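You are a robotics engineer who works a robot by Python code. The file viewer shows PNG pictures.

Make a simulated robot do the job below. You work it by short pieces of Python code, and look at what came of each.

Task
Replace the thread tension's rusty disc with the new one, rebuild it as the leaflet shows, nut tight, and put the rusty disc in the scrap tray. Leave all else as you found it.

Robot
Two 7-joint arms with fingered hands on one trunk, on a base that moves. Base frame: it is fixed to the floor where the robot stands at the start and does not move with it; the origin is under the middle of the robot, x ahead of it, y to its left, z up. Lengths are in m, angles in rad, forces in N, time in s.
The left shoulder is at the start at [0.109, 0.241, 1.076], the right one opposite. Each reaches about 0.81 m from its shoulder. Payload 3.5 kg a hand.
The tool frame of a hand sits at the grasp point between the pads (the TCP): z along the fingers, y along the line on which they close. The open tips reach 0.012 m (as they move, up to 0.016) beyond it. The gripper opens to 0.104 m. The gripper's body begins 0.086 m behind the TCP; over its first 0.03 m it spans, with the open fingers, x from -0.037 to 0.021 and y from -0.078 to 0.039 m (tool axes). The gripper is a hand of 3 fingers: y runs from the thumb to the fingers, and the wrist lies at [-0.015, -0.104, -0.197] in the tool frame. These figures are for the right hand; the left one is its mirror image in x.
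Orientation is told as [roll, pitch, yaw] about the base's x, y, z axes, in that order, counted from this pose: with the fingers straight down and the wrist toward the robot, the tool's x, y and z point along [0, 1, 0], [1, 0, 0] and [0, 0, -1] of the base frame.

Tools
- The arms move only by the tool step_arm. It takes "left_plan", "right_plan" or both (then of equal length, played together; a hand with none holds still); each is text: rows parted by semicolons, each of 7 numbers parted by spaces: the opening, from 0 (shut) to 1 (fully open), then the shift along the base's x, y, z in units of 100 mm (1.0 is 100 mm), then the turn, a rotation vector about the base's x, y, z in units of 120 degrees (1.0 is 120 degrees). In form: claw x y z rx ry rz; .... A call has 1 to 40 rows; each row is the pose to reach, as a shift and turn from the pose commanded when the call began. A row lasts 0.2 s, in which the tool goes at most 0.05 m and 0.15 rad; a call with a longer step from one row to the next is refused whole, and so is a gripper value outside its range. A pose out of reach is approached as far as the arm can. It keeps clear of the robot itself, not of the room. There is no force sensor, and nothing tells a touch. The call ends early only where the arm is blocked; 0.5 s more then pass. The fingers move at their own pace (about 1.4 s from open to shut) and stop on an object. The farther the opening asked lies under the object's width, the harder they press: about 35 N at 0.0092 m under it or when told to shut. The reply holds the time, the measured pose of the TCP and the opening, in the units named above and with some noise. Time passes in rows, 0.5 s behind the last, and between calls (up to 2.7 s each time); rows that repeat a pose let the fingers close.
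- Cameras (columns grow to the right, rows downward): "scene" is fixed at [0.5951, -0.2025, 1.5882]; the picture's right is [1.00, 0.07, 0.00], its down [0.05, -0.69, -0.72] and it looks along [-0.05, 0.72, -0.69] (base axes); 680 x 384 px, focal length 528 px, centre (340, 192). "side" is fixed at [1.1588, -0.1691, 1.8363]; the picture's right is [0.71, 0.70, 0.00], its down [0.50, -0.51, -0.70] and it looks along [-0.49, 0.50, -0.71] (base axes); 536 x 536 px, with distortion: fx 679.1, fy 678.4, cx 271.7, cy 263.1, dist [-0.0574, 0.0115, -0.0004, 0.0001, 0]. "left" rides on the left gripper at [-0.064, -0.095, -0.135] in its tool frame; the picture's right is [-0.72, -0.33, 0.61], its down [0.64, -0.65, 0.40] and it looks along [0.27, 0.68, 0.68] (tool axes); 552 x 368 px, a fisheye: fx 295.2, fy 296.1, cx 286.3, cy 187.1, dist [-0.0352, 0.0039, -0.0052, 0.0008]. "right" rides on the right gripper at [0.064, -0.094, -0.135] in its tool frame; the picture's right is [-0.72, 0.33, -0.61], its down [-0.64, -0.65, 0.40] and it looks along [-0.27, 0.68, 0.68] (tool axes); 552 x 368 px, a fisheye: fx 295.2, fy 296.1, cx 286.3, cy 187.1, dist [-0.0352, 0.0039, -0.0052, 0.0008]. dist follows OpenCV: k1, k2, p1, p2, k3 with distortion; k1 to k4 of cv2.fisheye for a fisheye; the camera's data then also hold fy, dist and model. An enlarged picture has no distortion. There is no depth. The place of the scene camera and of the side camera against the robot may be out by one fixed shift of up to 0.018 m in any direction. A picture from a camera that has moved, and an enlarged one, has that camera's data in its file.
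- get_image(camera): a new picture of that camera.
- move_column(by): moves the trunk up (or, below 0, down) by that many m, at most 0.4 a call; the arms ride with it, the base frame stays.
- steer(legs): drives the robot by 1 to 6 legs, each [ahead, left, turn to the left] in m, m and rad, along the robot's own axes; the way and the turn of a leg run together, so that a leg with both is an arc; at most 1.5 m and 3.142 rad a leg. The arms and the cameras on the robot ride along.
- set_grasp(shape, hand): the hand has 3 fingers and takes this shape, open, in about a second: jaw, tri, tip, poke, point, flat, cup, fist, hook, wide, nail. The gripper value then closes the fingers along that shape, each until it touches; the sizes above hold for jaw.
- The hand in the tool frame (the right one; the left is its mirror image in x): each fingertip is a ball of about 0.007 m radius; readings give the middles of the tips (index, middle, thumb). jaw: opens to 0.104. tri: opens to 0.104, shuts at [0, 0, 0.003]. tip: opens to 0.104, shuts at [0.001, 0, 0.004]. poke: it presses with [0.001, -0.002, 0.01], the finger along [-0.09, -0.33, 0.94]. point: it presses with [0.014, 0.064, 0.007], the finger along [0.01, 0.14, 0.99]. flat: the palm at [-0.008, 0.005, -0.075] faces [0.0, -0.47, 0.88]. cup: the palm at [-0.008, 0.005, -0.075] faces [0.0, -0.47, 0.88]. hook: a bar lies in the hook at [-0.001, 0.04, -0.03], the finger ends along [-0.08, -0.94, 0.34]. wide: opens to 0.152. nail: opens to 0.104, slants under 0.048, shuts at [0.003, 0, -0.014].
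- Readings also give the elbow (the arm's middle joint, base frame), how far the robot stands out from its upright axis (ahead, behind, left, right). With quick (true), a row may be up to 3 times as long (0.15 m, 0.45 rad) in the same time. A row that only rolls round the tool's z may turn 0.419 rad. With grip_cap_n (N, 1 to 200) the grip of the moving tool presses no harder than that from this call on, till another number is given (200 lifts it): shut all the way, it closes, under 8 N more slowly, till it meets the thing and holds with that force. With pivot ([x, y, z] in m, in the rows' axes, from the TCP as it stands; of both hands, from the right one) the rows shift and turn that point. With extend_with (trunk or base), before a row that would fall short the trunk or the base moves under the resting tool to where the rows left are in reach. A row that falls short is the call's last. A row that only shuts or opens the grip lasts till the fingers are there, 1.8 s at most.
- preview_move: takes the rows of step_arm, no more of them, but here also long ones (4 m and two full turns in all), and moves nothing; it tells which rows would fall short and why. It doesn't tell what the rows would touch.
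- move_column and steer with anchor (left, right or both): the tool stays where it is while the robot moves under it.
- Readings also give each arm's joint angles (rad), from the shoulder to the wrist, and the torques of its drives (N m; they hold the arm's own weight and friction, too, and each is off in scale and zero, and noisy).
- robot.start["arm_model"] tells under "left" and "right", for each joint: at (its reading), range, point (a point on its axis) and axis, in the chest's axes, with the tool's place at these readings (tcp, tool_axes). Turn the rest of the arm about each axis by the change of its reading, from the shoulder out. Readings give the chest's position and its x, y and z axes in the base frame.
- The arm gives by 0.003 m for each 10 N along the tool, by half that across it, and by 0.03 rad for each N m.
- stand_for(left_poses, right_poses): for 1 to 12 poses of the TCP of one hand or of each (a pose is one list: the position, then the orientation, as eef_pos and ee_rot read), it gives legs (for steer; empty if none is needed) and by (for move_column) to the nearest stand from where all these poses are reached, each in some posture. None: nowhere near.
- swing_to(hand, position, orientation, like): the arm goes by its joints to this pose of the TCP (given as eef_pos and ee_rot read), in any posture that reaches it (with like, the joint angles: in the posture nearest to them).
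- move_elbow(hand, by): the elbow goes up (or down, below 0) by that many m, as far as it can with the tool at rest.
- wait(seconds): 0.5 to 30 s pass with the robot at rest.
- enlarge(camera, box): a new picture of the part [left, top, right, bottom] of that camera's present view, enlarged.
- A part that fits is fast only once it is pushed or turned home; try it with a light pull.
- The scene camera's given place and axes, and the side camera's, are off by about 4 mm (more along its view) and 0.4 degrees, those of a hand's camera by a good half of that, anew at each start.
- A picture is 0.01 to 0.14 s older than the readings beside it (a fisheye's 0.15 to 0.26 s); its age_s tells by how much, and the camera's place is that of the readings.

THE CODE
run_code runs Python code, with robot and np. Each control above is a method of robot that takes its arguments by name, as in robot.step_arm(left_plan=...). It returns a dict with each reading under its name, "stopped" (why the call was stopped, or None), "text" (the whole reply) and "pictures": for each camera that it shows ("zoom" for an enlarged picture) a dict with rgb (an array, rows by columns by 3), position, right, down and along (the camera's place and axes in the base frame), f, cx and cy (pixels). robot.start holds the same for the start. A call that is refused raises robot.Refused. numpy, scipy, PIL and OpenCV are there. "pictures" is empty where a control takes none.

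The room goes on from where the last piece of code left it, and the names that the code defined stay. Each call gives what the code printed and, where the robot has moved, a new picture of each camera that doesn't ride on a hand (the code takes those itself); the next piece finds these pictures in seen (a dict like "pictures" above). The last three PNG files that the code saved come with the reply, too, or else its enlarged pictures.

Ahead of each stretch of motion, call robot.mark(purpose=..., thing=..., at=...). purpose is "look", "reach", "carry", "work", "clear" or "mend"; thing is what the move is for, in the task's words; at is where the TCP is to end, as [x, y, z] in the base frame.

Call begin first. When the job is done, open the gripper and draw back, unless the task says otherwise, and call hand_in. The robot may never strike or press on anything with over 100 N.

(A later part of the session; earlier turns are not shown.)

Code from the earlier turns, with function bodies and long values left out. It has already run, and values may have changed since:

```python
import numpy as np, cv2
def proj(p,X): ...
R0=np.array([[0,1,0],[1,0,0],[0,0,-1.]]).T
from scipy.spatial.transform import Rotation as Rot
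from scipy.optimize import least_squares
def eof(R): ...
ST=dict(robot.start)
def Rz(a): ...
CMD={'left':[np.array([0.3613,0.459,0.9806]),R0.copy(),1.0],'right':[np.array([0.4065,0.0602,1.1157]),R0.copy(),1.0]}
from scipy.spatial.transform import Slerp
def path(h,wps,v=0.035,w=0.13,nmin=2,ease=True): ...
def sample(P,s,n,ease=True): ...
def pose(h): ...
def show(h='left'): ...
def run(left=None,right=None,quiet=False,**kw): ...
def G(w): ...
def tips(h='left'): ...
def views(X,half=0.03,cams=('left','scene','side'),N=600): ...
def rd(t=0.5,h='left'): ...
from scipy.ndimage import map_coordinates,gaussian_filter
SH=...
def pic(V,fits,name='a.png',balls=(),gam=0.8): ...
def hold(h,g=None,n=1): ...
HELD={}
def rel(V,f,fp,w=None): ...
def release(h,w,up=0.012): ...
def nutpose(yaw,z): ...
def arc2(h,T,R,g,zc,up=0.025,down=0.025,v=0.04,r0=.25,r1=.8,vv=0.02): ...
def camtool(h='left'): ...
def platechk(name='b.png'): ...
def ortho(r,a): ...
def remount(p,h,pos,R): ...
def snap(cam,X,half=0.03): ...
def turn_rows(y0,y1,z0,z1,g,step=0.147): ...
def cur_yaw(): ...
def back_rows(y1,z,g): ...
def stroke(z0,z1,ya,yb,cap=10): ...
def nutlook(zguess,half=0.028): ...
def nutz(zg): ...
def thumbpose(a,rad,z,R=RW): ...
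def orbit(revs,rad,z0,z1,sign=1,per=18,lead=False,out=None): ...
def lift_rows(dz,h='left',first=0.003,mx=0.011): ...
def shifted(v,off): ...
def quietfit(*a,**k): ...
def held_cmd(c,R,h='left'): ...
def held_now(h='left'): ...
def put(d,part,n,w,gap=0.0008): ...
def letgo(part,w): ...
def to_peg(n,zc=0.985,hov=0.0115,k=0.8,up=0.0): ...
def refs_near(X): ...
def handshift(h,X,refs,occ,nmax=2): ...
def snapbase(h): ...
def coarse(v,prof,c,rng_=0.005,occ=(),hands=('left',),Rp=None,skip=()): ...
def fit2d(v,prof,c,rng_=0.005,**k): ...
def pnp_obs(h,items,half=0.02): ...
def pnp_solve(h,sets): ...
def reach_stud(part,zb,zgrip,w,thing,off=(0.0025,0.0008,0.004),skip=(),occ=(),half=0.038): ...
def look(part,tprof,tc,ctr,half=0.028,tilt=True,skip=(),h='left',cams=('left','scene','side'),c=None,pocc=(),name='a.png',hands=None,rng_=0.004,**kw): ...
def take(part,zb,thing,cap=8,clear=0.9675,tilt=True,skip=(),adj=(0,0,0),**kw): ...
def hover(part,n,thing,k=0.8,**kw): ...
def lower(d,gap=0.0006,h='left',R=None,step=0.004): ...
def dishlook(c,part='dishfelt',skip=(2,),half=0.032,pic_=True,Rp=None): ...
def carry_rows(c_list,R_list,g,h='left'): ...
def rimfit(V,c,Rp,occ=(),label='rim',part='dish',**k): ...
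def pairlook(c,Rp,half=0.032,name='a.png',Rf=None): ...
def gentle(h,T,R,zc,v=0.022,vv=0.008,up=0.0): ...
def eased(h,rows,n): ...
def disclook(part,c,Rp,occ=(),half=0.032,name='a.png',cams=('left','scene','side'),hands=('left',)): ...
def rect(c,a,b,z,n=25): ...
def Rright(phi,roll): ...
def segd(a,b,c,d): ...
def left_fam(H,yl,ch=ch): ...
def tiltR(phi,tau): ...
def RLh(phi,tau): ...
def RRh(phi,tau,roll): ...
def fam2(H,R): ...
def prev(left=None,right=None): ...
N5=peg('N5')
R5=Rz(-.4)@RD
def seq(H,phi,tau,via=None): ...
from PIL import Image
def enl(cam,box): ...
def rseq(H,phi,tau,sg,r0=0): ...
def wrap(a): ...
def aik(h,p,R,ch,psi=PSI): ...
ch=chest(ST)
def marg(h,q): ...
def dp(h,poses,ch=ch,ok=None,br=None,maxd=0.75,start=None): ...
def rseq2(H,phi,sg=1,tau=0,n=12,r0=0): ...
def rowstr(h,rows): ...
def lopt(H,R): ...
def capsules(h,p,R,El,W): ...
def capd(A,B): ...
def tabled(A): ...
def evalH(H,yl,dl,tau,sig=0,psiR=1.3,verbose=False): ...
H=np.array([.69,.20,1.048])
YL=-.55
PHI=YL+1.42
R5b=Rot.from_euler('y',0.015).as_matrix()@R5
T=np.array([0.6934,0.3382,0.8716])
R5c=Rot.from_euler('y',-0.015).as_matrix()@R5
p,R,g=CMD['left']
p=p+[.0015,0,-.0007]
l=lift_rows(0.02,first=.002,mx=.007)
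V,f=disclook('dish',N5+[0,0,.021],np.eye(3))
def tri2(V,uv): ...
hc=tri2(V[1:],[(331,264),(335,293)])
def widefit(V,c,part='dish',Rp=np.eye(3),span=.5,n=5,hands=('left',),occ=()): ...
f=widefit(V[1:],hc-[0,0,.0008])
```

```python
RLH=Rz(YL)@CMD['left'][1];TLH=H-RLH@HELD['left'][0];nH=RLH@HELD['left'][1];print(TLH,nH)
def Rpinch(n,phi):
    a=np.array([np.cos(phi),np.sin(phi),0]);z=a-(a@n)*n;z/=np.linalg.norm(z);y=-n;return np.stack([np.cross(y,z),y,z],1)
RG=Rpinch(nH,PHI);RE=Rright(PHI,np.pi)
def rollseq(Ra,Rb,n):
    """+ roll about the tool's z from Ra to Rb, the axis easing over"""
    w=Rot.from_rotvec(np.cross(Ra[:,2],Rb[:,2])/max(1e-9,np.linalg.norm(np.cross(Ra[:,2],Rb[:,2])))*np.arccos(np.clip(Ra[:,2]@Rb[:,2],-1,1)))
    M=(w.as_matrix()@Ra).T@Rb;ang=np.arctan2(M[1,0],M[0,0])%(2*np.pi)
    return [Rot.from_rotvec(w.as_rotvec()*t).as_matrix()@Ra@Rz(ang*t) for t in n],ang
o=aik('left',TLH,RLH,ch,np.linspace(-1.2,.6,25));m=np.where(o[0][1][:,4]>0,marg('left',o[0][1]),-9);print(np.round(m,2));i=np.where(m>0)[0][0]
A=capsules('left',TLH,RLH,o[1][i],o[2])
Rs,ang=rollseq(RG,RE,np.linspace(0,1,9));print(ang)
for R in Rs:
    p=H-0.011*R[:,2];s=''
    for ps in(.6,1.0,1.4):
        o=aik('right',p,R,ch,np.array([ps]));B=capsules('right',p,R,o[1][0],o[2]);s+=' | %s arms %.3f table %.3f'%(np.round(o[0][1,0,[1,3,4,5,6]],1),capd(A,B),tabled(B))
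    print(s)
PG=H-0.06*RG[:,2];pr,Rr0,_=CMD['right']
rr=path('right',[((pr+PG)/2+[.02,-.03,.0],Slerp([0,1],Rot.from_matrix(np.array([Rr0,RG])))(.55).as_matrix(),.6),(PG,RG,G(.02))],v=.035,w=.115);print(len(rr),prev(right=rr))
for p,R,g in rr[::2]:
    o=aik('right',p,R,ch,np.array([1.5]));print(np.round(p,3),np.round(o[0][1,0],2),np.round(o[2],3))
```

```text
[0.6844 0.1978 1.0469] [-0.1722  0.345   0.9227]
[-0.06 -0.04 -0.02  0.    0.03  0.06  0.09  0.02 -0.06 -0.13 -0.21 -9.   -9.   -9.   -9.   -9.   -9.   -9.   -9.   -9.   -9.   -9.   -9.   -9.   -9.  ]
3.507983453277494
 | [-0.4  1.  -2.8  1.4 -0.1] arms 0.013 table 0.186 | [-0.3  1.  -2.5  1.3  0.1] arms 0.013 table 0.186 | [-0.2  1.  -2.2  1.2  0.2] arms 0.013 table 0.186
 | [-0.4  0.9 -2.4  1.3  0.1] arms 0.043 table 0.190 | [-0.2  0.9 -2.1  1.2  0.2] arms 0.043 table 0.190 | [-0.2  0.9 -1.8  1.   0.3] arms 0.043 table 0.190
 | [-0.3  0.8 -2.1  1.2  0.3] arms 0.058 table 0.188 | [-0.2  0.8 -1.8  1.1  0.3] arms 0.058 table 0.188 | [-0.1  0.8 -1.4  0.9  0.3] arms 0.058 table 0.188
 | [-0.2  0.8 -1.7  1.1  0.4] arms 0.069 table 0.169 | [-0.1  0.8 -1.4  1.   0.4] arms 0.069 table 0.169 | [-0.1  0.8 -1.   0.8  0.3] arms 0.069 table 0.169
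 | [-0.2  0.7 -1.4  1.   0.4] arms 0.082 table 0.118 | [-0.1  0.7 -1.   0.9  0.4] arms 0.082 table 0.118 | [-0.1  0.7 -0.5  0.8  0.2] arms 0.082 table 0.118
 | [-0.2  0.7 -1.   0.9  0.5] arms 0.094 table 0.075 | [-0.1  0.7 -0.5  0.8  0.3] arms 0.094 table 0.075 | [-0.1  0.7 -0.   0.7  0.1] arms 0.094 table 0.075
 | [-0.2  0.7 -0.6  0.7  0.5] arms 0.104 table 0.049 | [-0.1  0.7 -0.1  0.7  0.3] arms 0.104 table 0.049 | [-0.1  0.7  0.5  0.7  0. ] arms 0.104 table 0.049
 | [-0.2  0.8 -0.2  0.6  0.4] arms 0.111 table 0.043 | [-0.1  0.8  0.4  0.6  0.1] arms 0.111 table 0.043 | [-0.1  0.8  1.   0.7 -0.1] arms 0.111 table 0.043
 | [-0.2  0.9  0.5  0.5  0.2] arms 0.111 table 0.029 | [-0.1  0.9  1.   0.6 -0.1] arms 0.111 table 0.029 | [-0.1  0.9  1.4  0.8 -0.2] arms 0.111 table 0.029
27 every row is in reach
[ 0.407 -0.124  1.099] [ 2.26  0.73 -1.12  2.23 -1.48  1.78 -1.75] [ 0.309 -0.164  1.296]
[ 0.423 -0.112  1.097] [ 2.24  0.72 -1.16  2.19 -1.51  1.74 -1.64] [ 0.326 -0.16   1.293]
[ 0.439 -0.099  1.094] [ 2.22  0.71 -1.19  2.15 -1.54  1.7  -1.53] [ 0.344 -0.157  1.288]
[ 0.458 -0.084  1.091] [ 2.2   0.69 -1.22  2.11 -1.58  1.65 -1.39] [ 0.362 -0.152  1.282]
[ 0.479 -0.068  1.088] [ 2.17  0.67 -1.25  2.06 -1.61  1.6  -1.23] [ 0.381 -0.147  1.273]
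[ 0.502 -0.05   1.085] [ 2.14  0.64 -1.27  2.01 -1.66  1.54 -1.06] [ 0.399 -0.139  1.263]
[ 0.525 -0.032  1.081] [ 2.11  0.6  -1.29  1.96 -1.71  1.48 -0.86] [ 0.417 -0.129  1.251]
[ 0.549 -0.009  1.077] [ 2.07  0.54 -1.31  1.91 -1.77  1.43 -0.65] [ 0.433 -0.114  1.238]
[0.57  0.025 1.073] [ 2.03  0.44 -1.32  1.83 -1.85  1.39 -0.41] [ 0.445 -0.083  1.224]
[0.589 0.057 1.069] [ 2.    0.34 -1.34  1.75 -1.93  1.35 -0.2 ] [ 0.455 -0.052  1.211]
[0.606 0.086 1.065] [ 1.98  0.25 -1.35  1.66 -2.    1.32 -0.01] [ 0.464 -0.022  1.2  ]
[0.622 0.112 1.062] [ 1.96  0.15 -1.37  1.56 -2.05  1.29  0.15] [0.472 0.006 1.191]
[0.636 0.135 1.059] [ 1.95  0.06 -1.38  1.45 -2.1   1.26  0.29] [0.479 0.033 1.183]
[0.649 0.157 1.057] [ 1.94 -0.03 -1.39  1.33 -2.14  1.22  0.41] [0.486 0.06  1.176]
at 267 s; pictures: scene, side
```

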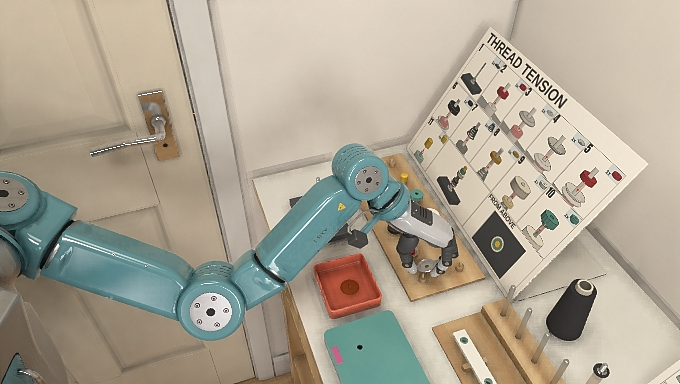

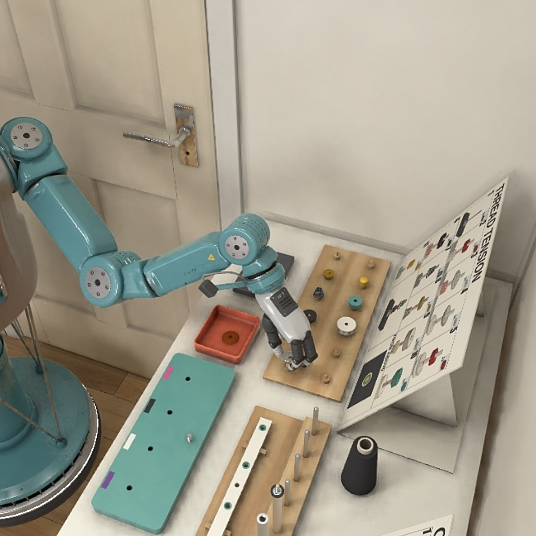

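```python
PHI=0.97;RG=Rpinch(nH,PHI);RE=Rright(PHI,np.pi)
o=aik('left',TLH,RLH,ch,np.array([-.9]));A=capsules('left',TLH,RLH,o[1][0],o[2])
for R in rollseq(RG,RE,np.linspace(0,1,5))[0]:
    p=H-0.011*R[:,2];o=aik('right',p,R,ch,np.array([1.3]));B=capsules('right',p,R,o[1][0],o[2]);print(np.round(o[0][1,0],2),'%.3f %.3f'%(capd(A,B),tabled(B)))
PG=H-0.055*RG[:,2]
P=[CMD['right']];sl=Slerp([0,1],Rot.from_matrix(np.array([Rr0,RG])));c1=PG-0.12*RG[:,2]+[0.01,-0.02,0]
for t in np.linspace(0,1,21)[1:]: P.append([(1-t)**2*pr+2*t*(1-t)*c1+t*t*PG,sl(t).as_matrix(),1+(G(.02)-1)*t])
rr=sample(P,np.linspace(0,1,21),20,True);print(prev(right=rr))
robot.mark(purpose='reach',thing='new disc (right hand, to turn it over)',at=list(PG))
run(right=rr,quiet=True);rd(h='right');show('left')
c,Rr=held_now();V=views(c+[0,0,.002],.032);f=quietfit(V[1:],'dish',c,Rp=Rr,tilt=True,per=False,srch=(.0015,.001,.0005,.0004));print(f['c'],f['R'][:,2]);pic(V,[f],'a.png',balls=tips());held_cmd(f['c'],f['R'])
VR=views(pose('right')[0],.04,('right','scene','side'));pic(VR,[],'b.png',balls=tips('right'))
```

```text
[ 1.87 -0.21 -1.24  0.95 -2.13  1.17  0.07] 0.034 0.190
[ 1.91 -0.19 -1.25  0.65 -1.33  1.03  0.12] 0.059 0.191
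[ 1.83 -0.26 -1.3   0.27 -0.5   1.09  0.09] 0.084 0.120
[ 1.64 -0.19 -1.36  0.42  0.21  0.96  0.25] 0.107 0.050
[ 1.5  -0.11 -1.44  0.79  1.14  0.76  0.11] 0.113 0.025
every row is in reach
right t 271.7 pos [0.655  0.1559 1.0577] err mm [-1.5 -1.5  0. ] rot [1.092, 1.178, -1.111] rerr [0.002 0.003 0.002] w 0.0205
   tips [[-0.0006, 0.0172, 0.004], [-0.0087, -0.0039, -0.0469], [0.0006, -0.0178, 0.0029]] 
   q [1.979, -0.014, -1.417, 1.26, -1.986, 1.143, 0.257] tq [14.04, 1.24, 6.14, -0.13, -0.45, -0.46, -0.09] elbow [0.4061, -0.2081, 1.1265] ey -0.354
left t 271.7 pos [0.6956 0.3377 0.8924] err mm [ 0.7 -0.5  1.5] rot [-0.001, -0.037, 0.0] rerr [-0.001  0.003 -0.   ] w 0.0216
   tips [[-0.006, 0.0164, 0.0047], [0.0099, 0.017, 0.0033], [0.0001, -0.0177, 0.0032]] 
   q [1.29, -0.124, 0.581, 1.36, 2.85, 1.6, 2.611] tq [15.83, 0.65, -2.81, 2.93, 0.46, -0.6, -0.09] elbow [0.3795, 0.2201, 0.9458] ey 0.049
[0.6989 0.3432 0.8922] [-0.3383  0.2173  0.9156]
  in tool [ 5.03  4.08 -1.11] [ 0.218 -0.301 -0.928]
at 272 s; pictures: scene, side, a.png, b.png
```

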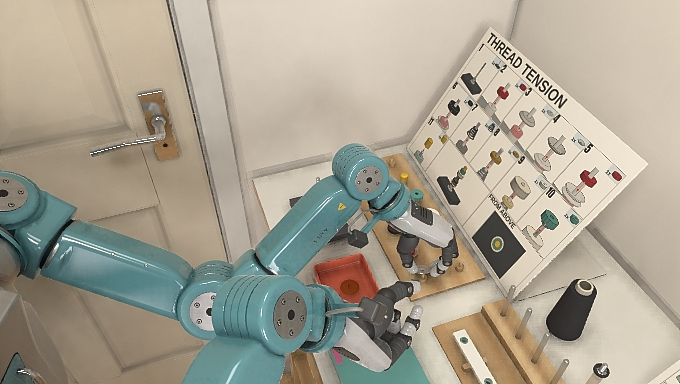

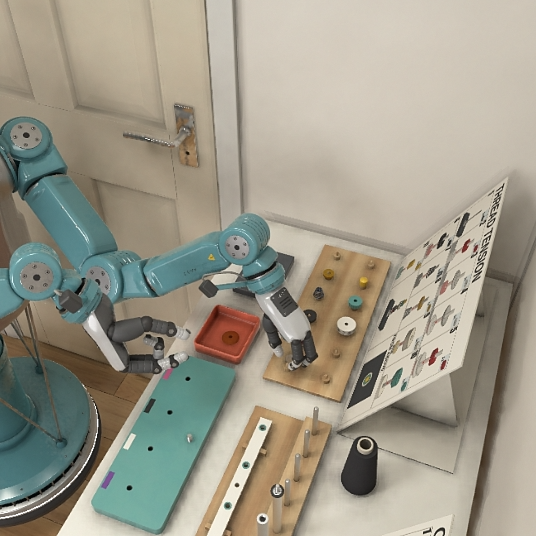

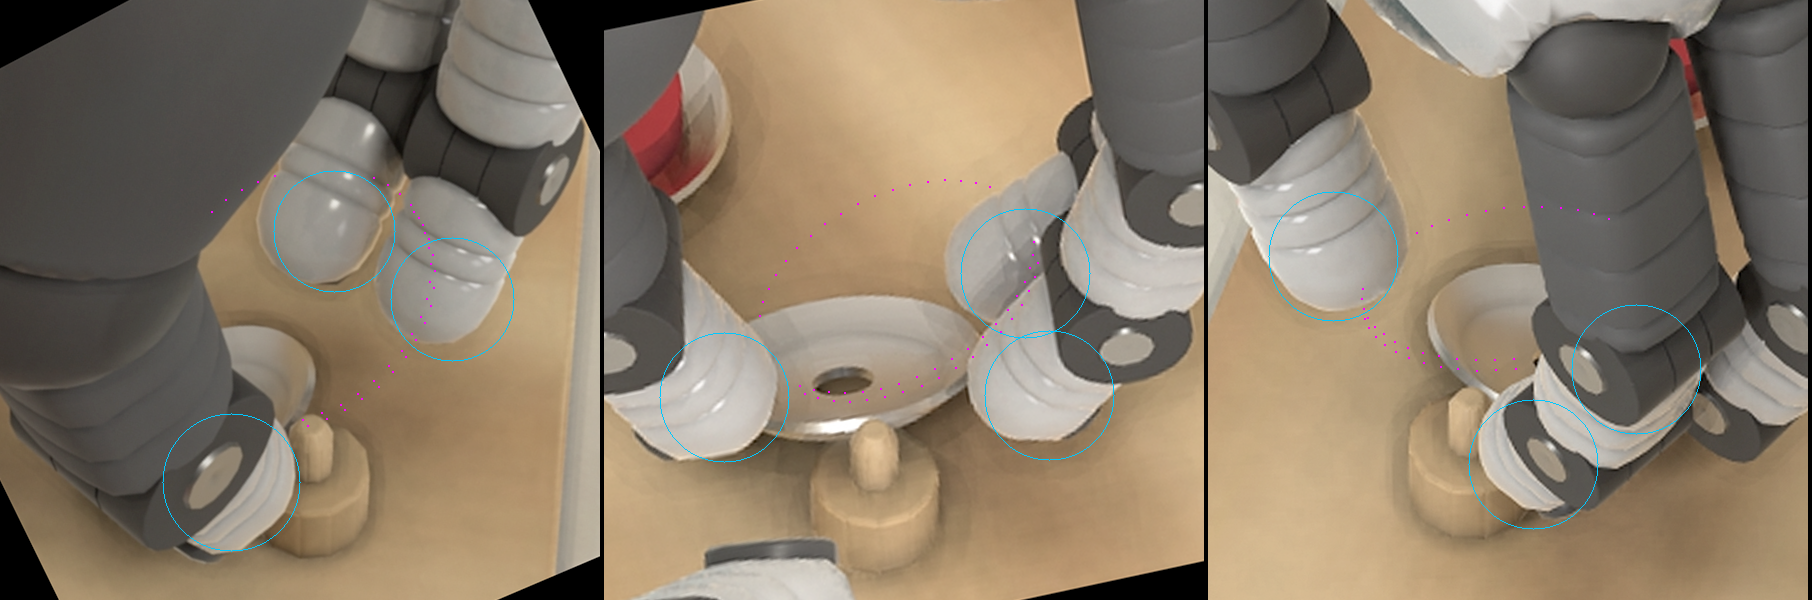

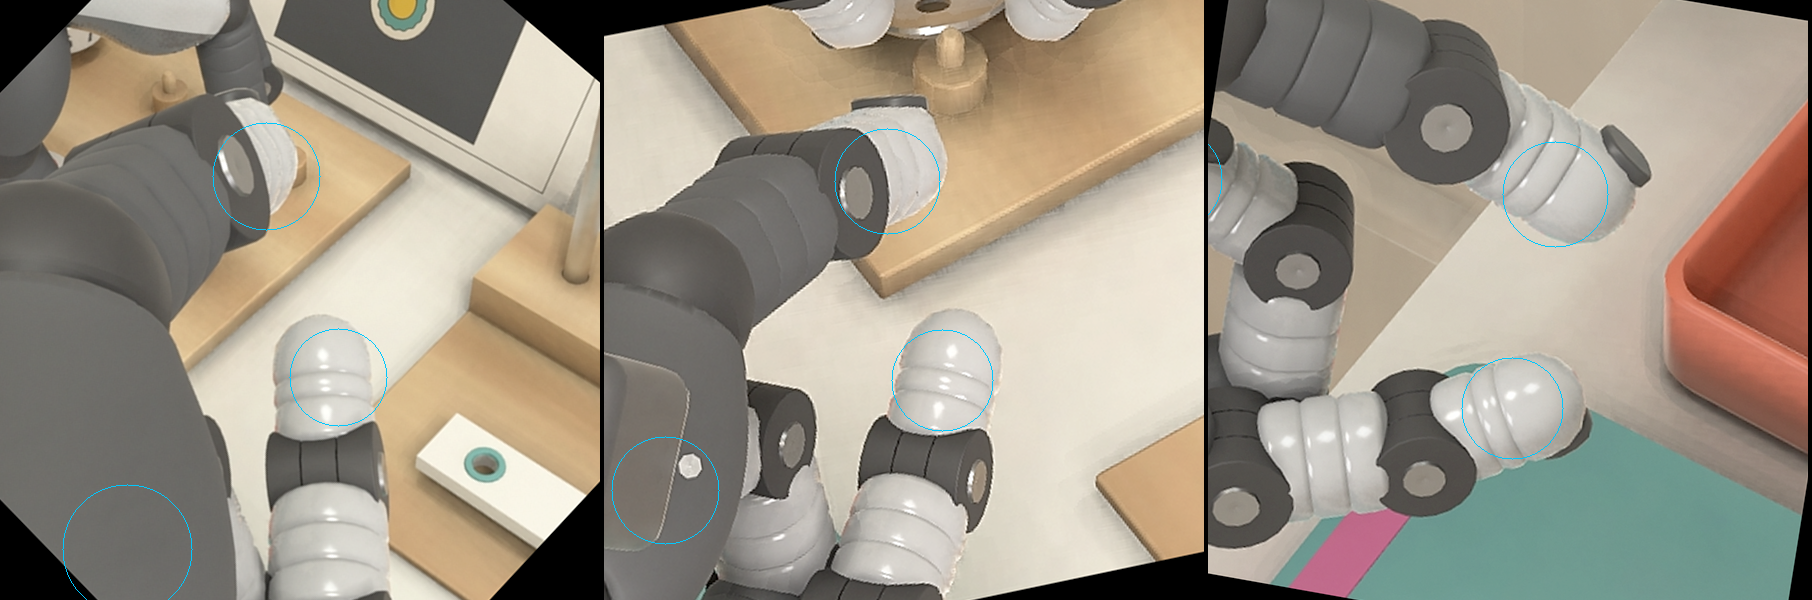

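```python
v=V[1];d=v['along']+((843-604-v['cx'])*v['right']+(381-v['cy'])*v['down'])/v['f'];c0=v['position']+d*(0.8635-v['position'][2])/d[2];print(c0)
V=views(c0+[0,0,.002],.032,('left','scene','side','right'))
f=widefit(V[1:3],c0-[0,0,.0008],Rp=Rot.from_rotvec([-.45,0,0]).as_matrix(),span=.15,n=3,occ=[(SH['peg'],N5)]);pic(V[:3],[f],'a.png',balls=tips());pic(V[3:],[f],'b.png')
a=np.linspace(0,2*np.pi,72,endpoint=False);rim=f['c']+np.c_[.0158*np.cos(a),.0158*np.sin(a),np.full(72,.0023)]@f['R'].T;print(rim[rim[:,2].argmin()],rim[rim[:,2].argmax()],f['c']-N5)
bot=f['c']+np.c_[.0116*np.cos(a),.0116*np.sin(a),np.zeros(72)]@f['R'].T;print(bot[bot[:,2].argmin()]);FD=f
```

```text
[0.6944 0.3572 0.8635]
dish c [694.1  356.8  862.76] axis [-0.043  0.446  0.894] score 1.70
[0.6923 0.3719 0.8577] [0.6957 0.3438 0.8719] [-0.0005  0.0154 -0.0038]
[0.6928 0.3671 0.8576]
at 272 s; pictures: a.png, b.png
```

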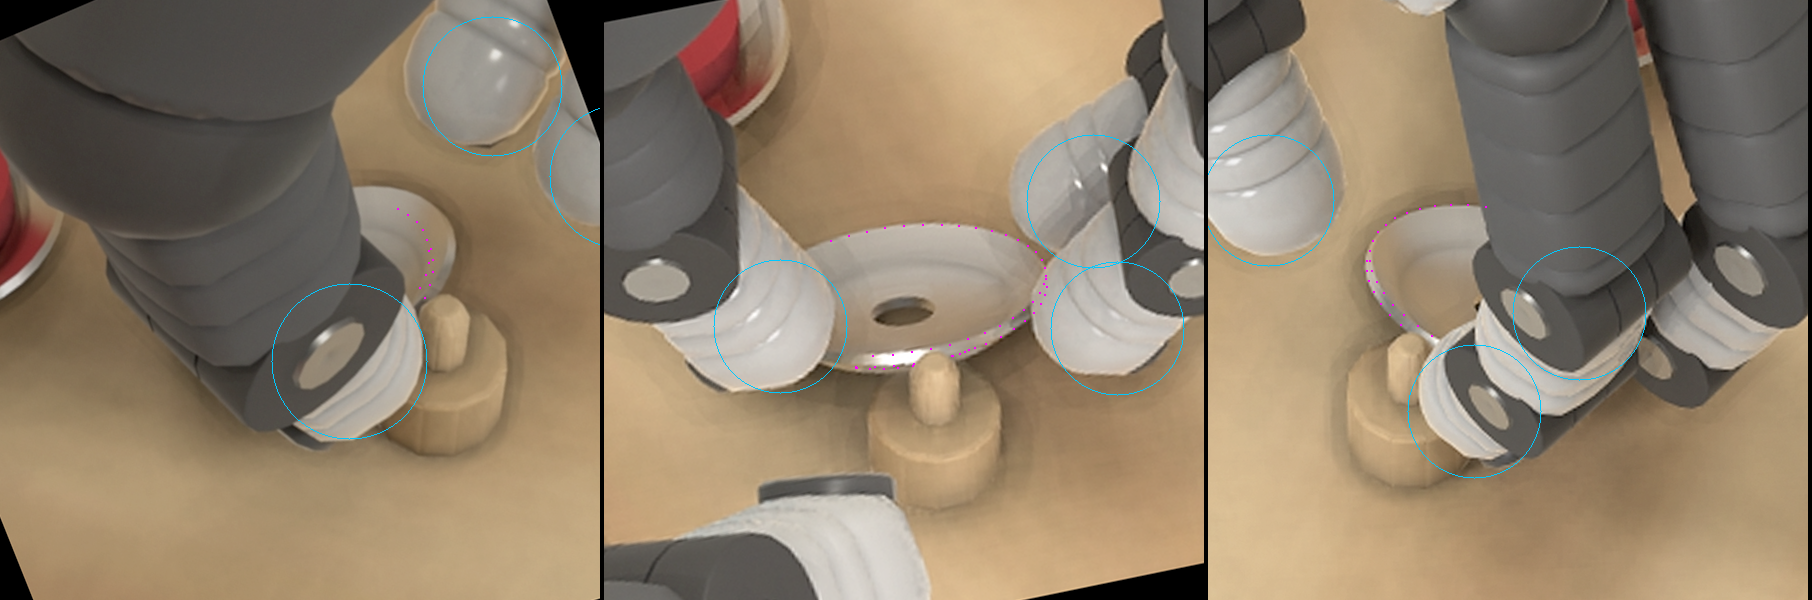

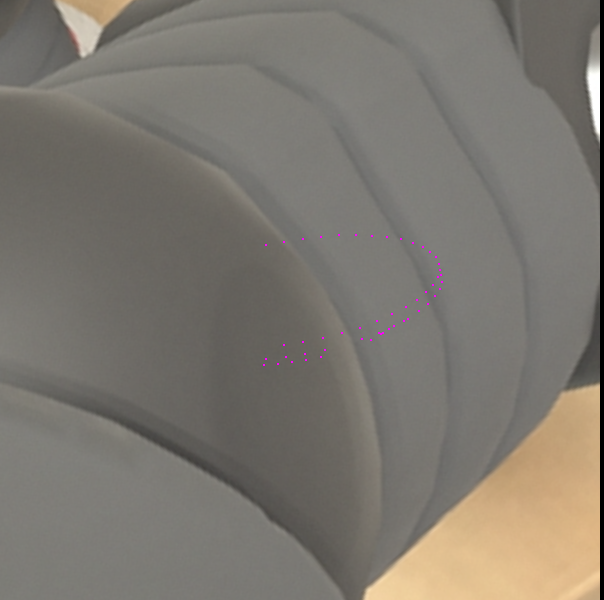

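```python
cD=FD['c']+FD['R'][:,2]*0.003;print(cD)
T=np.r_[cD[0]-.001,cD[1]+.002,0.884]
robot.mark(purpose='mend',thing='new disc',at=list(T))
r=robot.set_grasp(shape='nail',hand='left');ST.update(r);CMD['left'][2]=1.0;show()
l=path('left',[(T+[0,0,.004],R0,G(.06)),(T,R0,G(.042))],v=.006,nmin=5);print(len(l))
run(l+l[-1:],quiet=True,grip_cap_n=200);rd()
V=views(cD+[0,0,.008],.04);pic(V,[FD],'a.png',balls=tips());print([np.round((t-cD)*1000,1) for t in tips()])
```

```text
[0.694  0.3581 0.8654]
left t 272.6 pos [0.6956 0.3378 0.8924] err mm [ 0.7 -0.4  1.5] rot [-0.001, -0.037, 0.0] rerr [-0.001  0.003 -0.   ] w 0.0948
   tips [[0.0005, 0.0554, 0.0035], [0.0096, -0.0041, -0.0431], [-0.0001, -0.057, 0.0025]] 
   q [1.29, -0.124, 0.581, 1.36, 2.85, 1.599, 2.611] tq [15.82, 0.85, -2.91, 3.05, 0.44, -0.6, -0.1] elbow [0.3795, 0.2201, 0.9458] ey 0.049
6
left t 275.1 pos [0.6932 0.3602 0.8834] err mm [ 0.2  0.1 -0.6] rot [-0.004, -0.003, -0.001] rerr [-0.004 -0.003 -0.001] w 0.0424
   tips [[-0.0008, 0.0283, -0.0127], [0.0097, -0.0029, -0.0475], [-0.001, -0.0291, -0.0149]] 
   q [1.314, -0.073, 0.613, 1.29, 2.854, 1.597, 2.585] tq [16.19, 0.74, -2.81, 3.15, 0.51, -0.59, -0.07] elbow [0.3839, 0.2326, 0.951] ey 0.059
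[array([27.5,  1.3, 30.7]), array([-3.8, 12. , 65.4]), array([-29.9,   1.1,  32.8])]
at 275 s; pictures: scene, side, a.png
```

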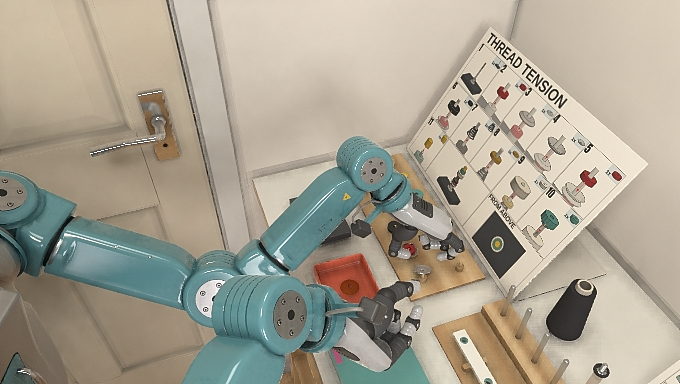

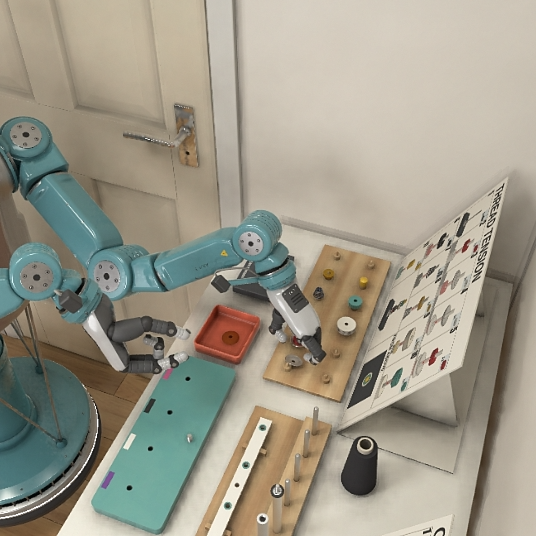

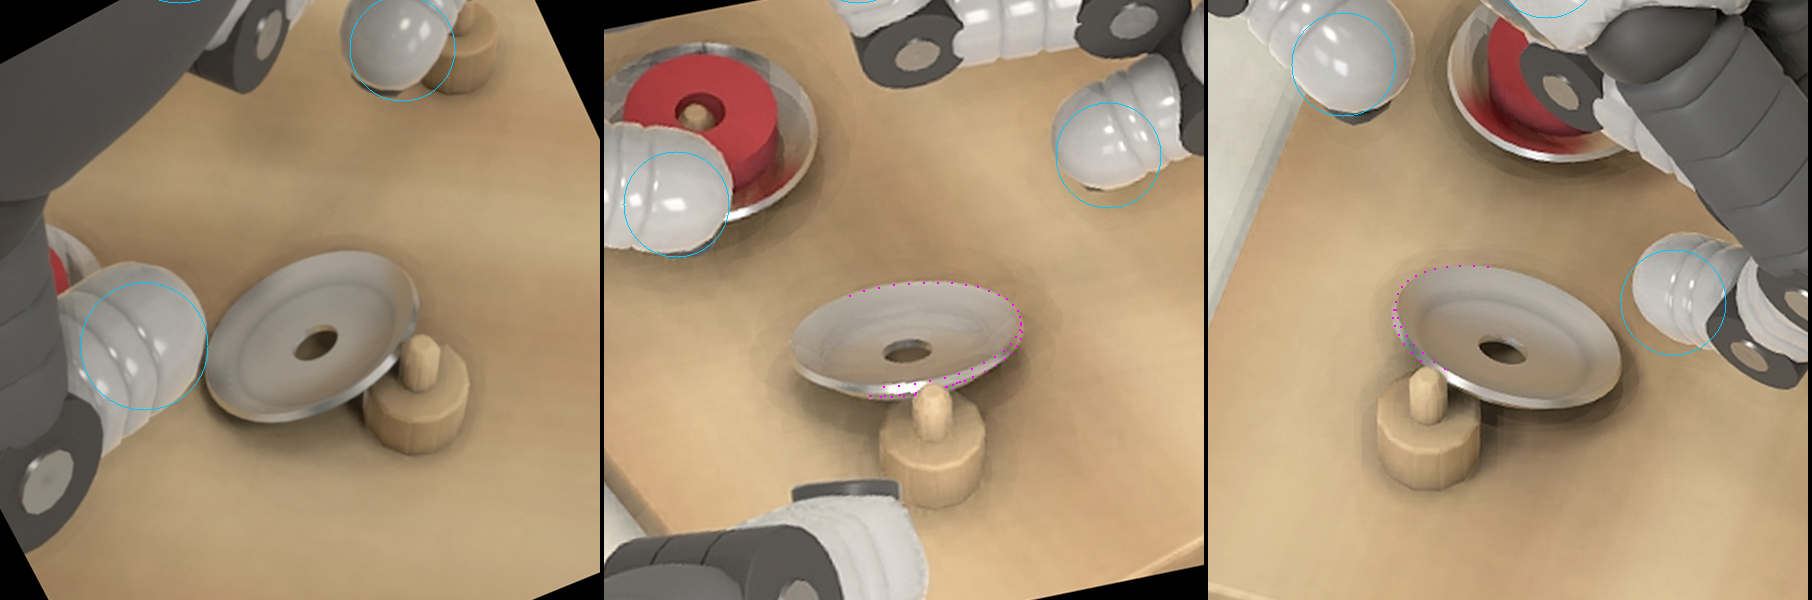

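```python
th=tri2(V[1:],[(672-604,190),(1355-1208,55)]);ix=tri2(V[1:],[(1103-604,138),(1682-1208,283)]);t=tips()
print('thumb',th,(th-t[2])*1e3,'index',ix,(ix-t[0])*1e3)
ims=[]
for c,r in((th,.0078),(ix,.0066)):
    W=views(c,.018,N=420);row=[]
    for v in W:
        im=v['rgb'].copy();u=proj(v,c)[0];k=v['f']/np.linalg.norm(c-v['position']);cv2.circle(im,(int(u[0]),int(u[1])),int(r*k),(0,200,255),1);row.append(im)
    ims.append(np.hstack(row))
Image.fromarray(np.vstack(ims).astype(np.uint8)).save('a.png')
FD=quietfit(V[1:],'dish',FD['c'],Rp=FD['R'],tilt=True,per=False,hands=(),occ=[(SH['peg'],N5)],srch=(.0006,.0004,.0004));cD=FD['c']+FD['R'][:,2]*0.003;print(FD['c'],FD['R'][:,2],cD)
```

```text
thumb [0.664  0.3617 0.898 ] [-0.0299  2.4277 -0.253 ] index [0.7211 0.3616 0.8975] [-0.3785  2.1338  1.3229]
[0.6944 0.3565 0.8632] [-0.0367  0.4487  0.8929] [0.6943 0.3579 0.8659]
at 275 s; pictures: a.png
```

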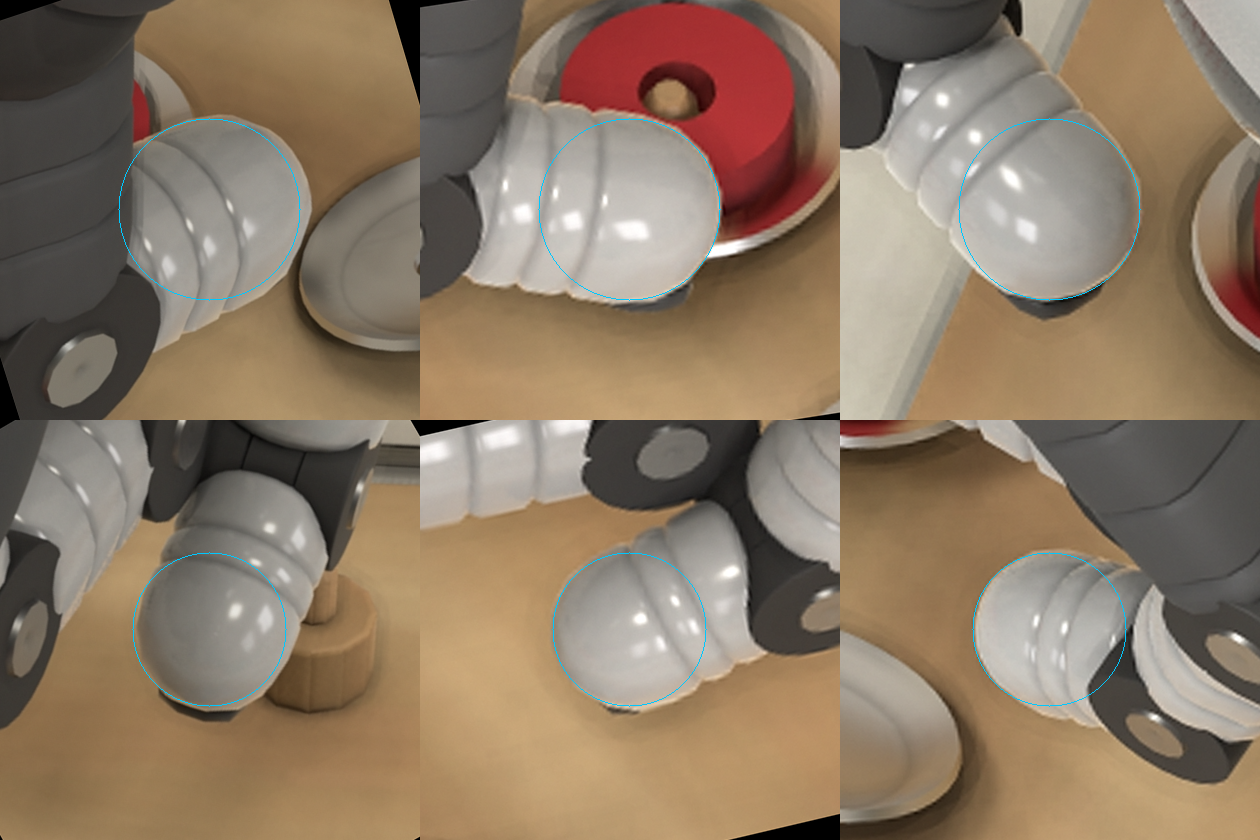

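```python
p,R,g=CMD['left'];T=p+[.0011,-.0022,-.029]
robot.mark(purpose='mend',thing='new disc',at=list(T))
run([(T+[0,0,dz],R,g) for dz in(.023,.015,.008,.003,0)],quiet=True);rd()
V=views(cD+[0,0,.002],.036);pic(V,[FD],'a.png',balls=tips());print([np.round((t-cD)*1000,1) for t in tips()])
def padfit(V,c0,r,dirn,label=''):
    """fit a ball to the outline of a fingertip on its side that faces dirn"""
    c=np.array(c0,float)
    for s in(.002,.001,.0005):
        E=[]
        for v in V:
            if 'sm' not in v: v['sm']=gaussian_filter(255*(v['rgb']/255.)**0.7,(1.5,1.5,0))
            u=proj(v,c)[0];k=v['f']/np.linalg.norm(c-v['position']);a0=np.arctan2(dirn@v['down'],dirn@v['right']);a=a0+np.linspace(-1.45,1.45,40);nn=np.c_[np.cos(a),np.sin(a)];o=np.arange(-s*k,s*k+.01,.5)
            Q=u+(r*k+o)[None,:,None]*nn[:,None];prf=np.stack([map_coordinates(v['sm'][...,j],[Q[...,1],Q[...,0]],order=1,mode='nearest') for j in range(3)],-1)
            g=np.linalg.norm(np.gradient(prf,axis=1),axis=2);j=(g*np.exp(-.5*(o/(s*k))**2)).argmax(1);E.append((v,Q[np.arange(40),j],k))
        c=c+least_squares(lambda x:np.concatenate([(np.linalg.norm(q-proj(v,c+x)[0],axis=1)/k-r)/.00015 for v,q,k in E]+[x/.003]),np.zeros(3),loss='cauchy',x_scale=1e-3).x
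    print(label,np.round(c*1e3,2));return c
t=tips();th=padfit(V[1:],t[2]+[0,.0024,0],.0078,np.array([1.,0,0]),'thumb');ix=padfit(V[1:],t[0]+[-.0004,.0021,.0013],.0066,np.array([-1.,0,0]),'index');print((th-cD)*1e3,(ix-cD)*1e3)
```

```text
left t 276.9 pos [0.6941 0.358  0.8549] err mm [ 0.   0.1 -0.1] rot [-0.004, -0.003, -0.001] rerr [-0.004 -0.003 -0.001] w 0.0424
   tips [[-0.0008, 0.0283, -0.0127], [0.0097, -0.0029, -0.0475], [-0.001, -0.0291, -0.0149]] 
   q [1.267, -0.091, 0.635, 1.283, 2.859, 1.538, 2.571] tq [15.93, 0.44, -2.65, 3.14, 0.43, -0.61, -0.08] elbow [0.3759, 0.2273, 0.9396] ey 0.057
[array([28. , -0.6,  1.8]), array([-3.3, 10. , 36.4]), array([-29.4,  -0.8,   3.8])]
thumb [665.15 359.26 869.55]
index [721.95 359.65 868.38]
[-29.1701   1.4034   3.6405] [27.6337  1.7908  2.4717]
at 277 s; pictures: scene, side, a.png
```

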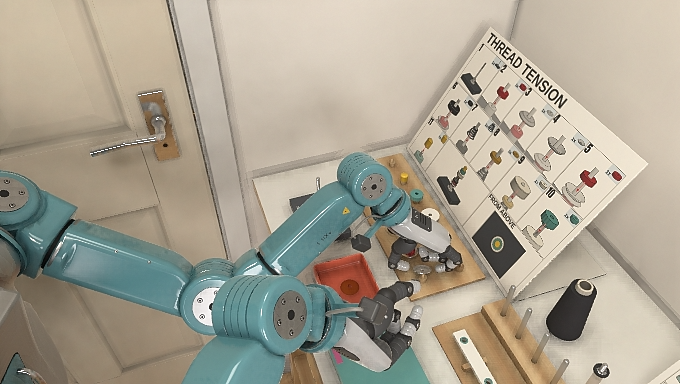

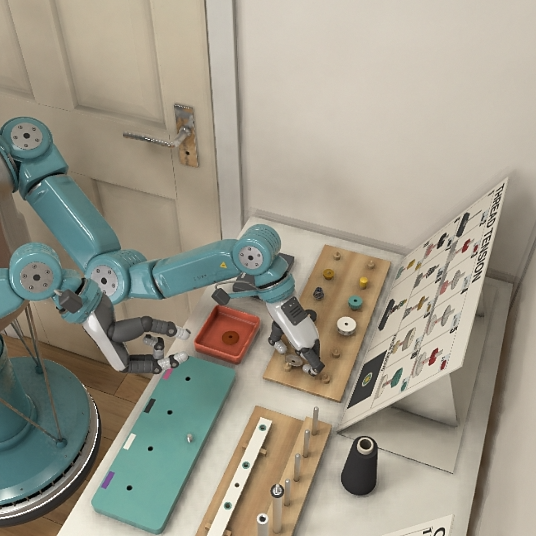

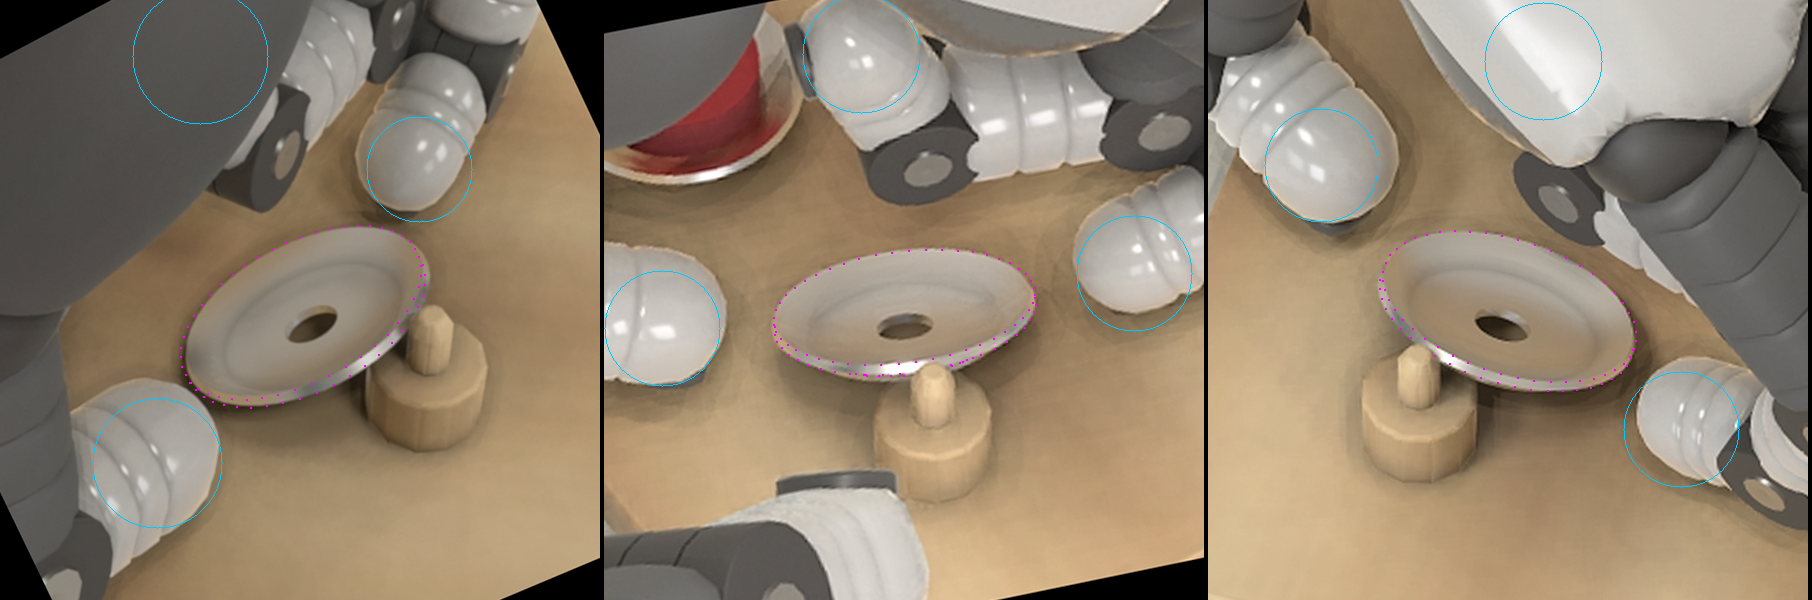

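```python
robot.mark(purpose='reach',thing='new disc',at=list(CMD['left'][0]))
run(hold('left',0.0),quiet=True,grip_cap_n=3);show()
V0=views(cD+[0,0,.002],.036);pic(V0,[FD],'b.png')
l=lift_rows(0.015,first=.003,mx=.007)
robot.mark(purpose='carry',thing='new disc off the board',at=list(l[-1][0]))
run(l,quiet=True);show()
V=views(cD+[0,0,.015],.036);f=widefit(V[1:],FD['c']+[0,0,.014],Rp=FD['R'],span=.4,n=3,hands=());pic(V,[f],'a.png');held_cmd(f['c'],f['R'])
```

```text
left t 278.4 pos [0.6937 0.3584 0.8578] err mm [-0.4  0.5  2.8] rot [-0.004, -0.004, -0.001] rerr [-0.004 -0.004 -0.001] w 0.0243
   tips [[-0.0029, 0.0182, -0.0135], [0.0087, -0.0034, -0.0513], [-0.0017, -0.0231, -0.0147]] 
   q [1.269, -0.091, 0.635, 1.285, 2.859, 1.539, 2.571] tq [14.73, 0.78, -2.47, 2.44, 0.37, -0.46, -0.07] elbow [0.3776, 0.229, 0.9372] ey 0.058
left t 279.7 pos [0.6962 0.3574 0.8705] err mm [ 2.1 -0.5  0.5] rot [-0.003, -0.003, 0.001] rerr [-0.003 -0.003  0.001] w 0.0237
   tips [[-0.0029, 0.0182, -0.0135], [0.0092, -0.0029, -0.0533], [-0.0017, -0.0224, -0.0155]] 
   q [1.293, -0.079, 0.611, 1.283, 2.862, 1.571, 2.59] tq [16.06, 0.59, -2.59, 3.81, 0.44, -0.51, -0.03] elbow [0.3824, 0.2335, 0.9478] ey 0.060
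dish c [693.15 358.14 875.86] axis [0.022 0.023 0.999] score 1.38
  in tool [ 0.2  -0.92 -5.86] [ 0.023  0.022 -0.999]
at 280 s; pictures: scene, side, b.png, a.png
```

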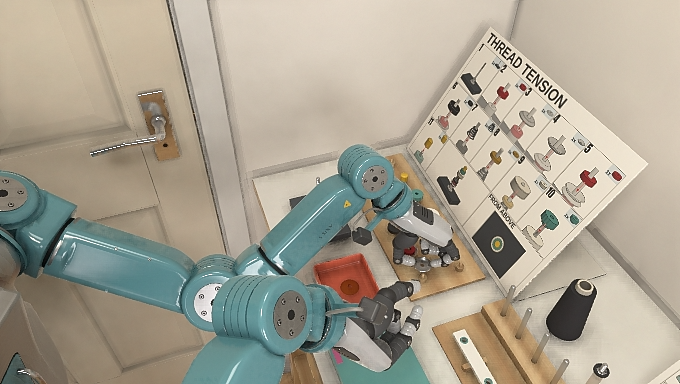

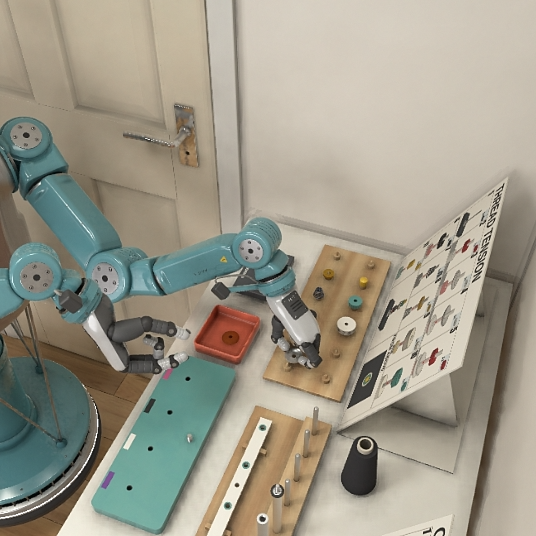

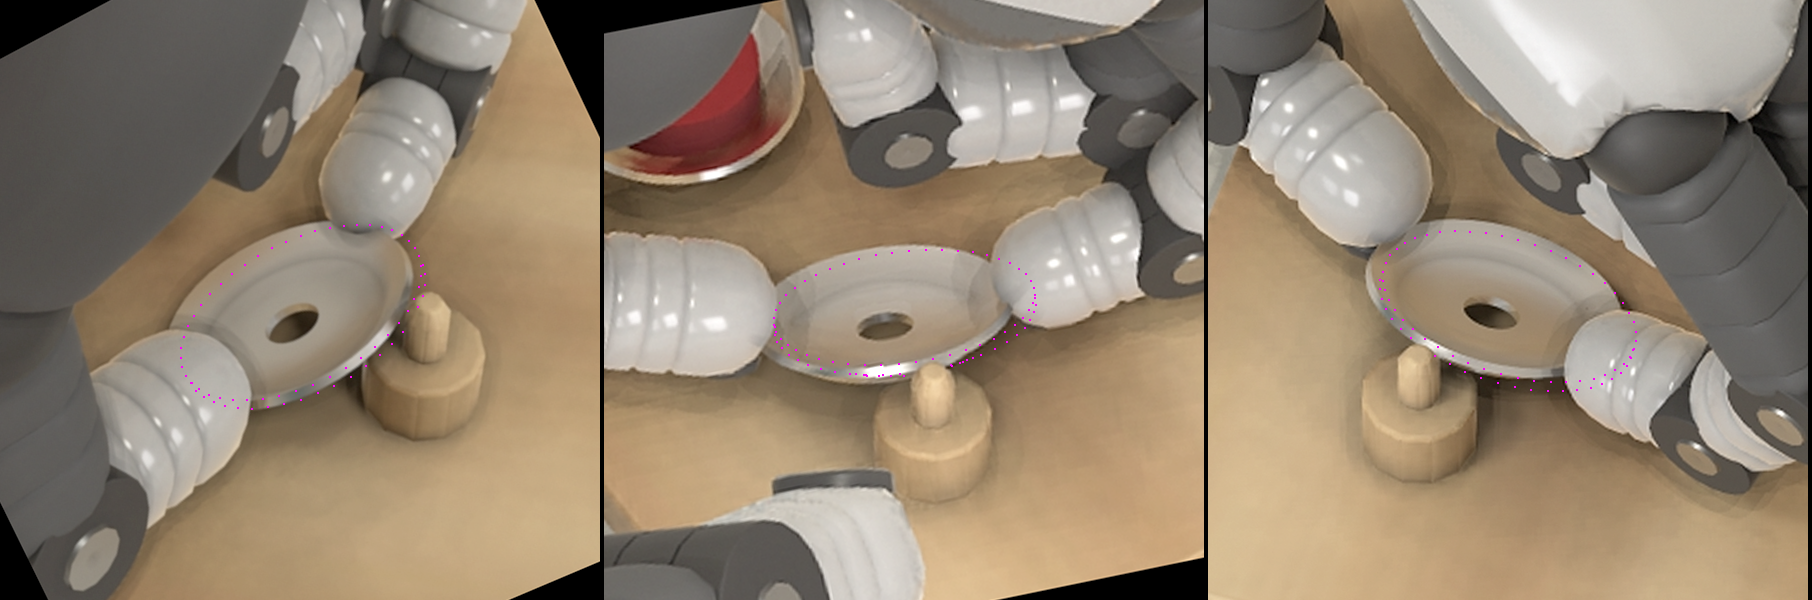

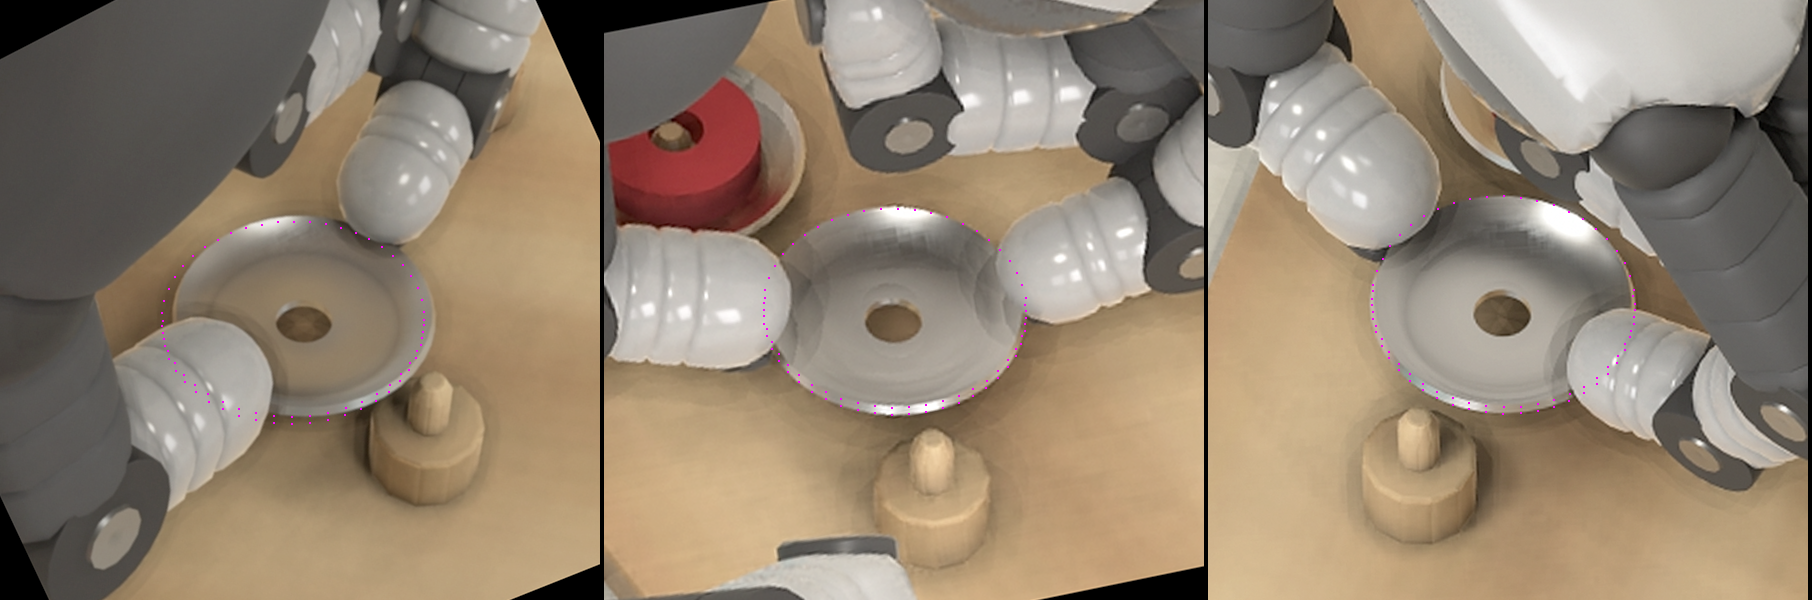

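```python
rd(2.0)
V=views(f['c']+[0,0,.003],.036);f2=quietfit(V[1:],'dish',f['c'],Rp=f['R'],tilt=True,per=False,hands=(),srch=(.0012,.0006,.0004));print(f2['c'],(f2['c']-f['c'])*1e3,f2['R'][:,2]);pic(V,[f2],'a.png');held_cmd(f2['c'],f2['R'])
t=tips();th=padfit(V[1:],t[2]+[0,.0024,0],.0078,np.array([1.,0,0]),'thumb');ix=padfit(V[1:],t[0]+[-.0004,.0021,.0013],.0066,np.array([-1.,0,0]),'index');print((th-f2['c'])*1e3,(ix-f2['c'])*1e3)
# real pads of the right hand
pR,RR=pose('right');t=tips('right');VR=views(pR,.04,('scene','side'));zR=RR[:,2]
rth=padfit(VR,t[2]+RR@[0,0,.004],.0075,RR@[0,.55,.83],'r thumb');rix=padfit(VR,t[0]+RR@[0,-.001,.003],.0066,RR@[0,-.55,.83],'r index')
print('in right tool (cmd)',CMD['right'][1].T@(rth-CMD['right'][0])*1e3,CMD['right'][1].T@(rix-CMD['right'][0])*1e3)
ims=[]
for v in VR:
    im=v['rgb'].copy()
    for c,r in((rth,.0075),(rix,.0066)):
        u=proj(v,c)[0];k=v['f']/np.linalg.norm(c-v['position']);cv2.circle(im,(int(u[0]),int(u[1])),int(r*k),(0,200,255),1)
    ims.append(im)
Image.fromarray(np.hstack(ims).astype(np.uint8)).save('b.png')
```

```text
left t 281.7 pos [0.6962 0.3576 0.8704] err mm [ 2.1 -0.3  0.4] rot [-0.004, -0.003, -0.001] rerr [-0.004 -0.003 -0.001] w 0.0237
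   tips [[-0.0029, 0.0182, -0.0135], [0.0092, -0.0029, -0.0533], [-0.0017, -0.0224, -0.0155]] 
   q [1.292, -0.077, 0.611, 1.285, 2.864, 1.573, 2.59] tq [16.09, 0.71, -2.92, 3.08, 0.45, -0.58, -0.1] elbow [0.3776, 0.2341, 0.9429] ey 0.063
[0.693  0.3585 0.8753] [-0.1297  0.3453 -0.591 ] [0.0243 0.0197 0.9995]
  in tool [ 0.54 -1.05 -5.27] [ 0.02   0.024 -1.   ]
thumb [672.7  358.65 884.57]
index [712.2  358.48 883.2 ]
[-20.3141   0.1663   9.3031] [19.1773 -0.0108  7.9373]
r thumb [ 655.    166.86 1074.35]
r index [ 661.89  156.05 1042.13]
in right tool (cmd) [ -0.4801 -18.9103   3.4213] [-0.4545 15.7399  4.9163]
at 282 s; pictures: scene, side, a.png, b.png
```

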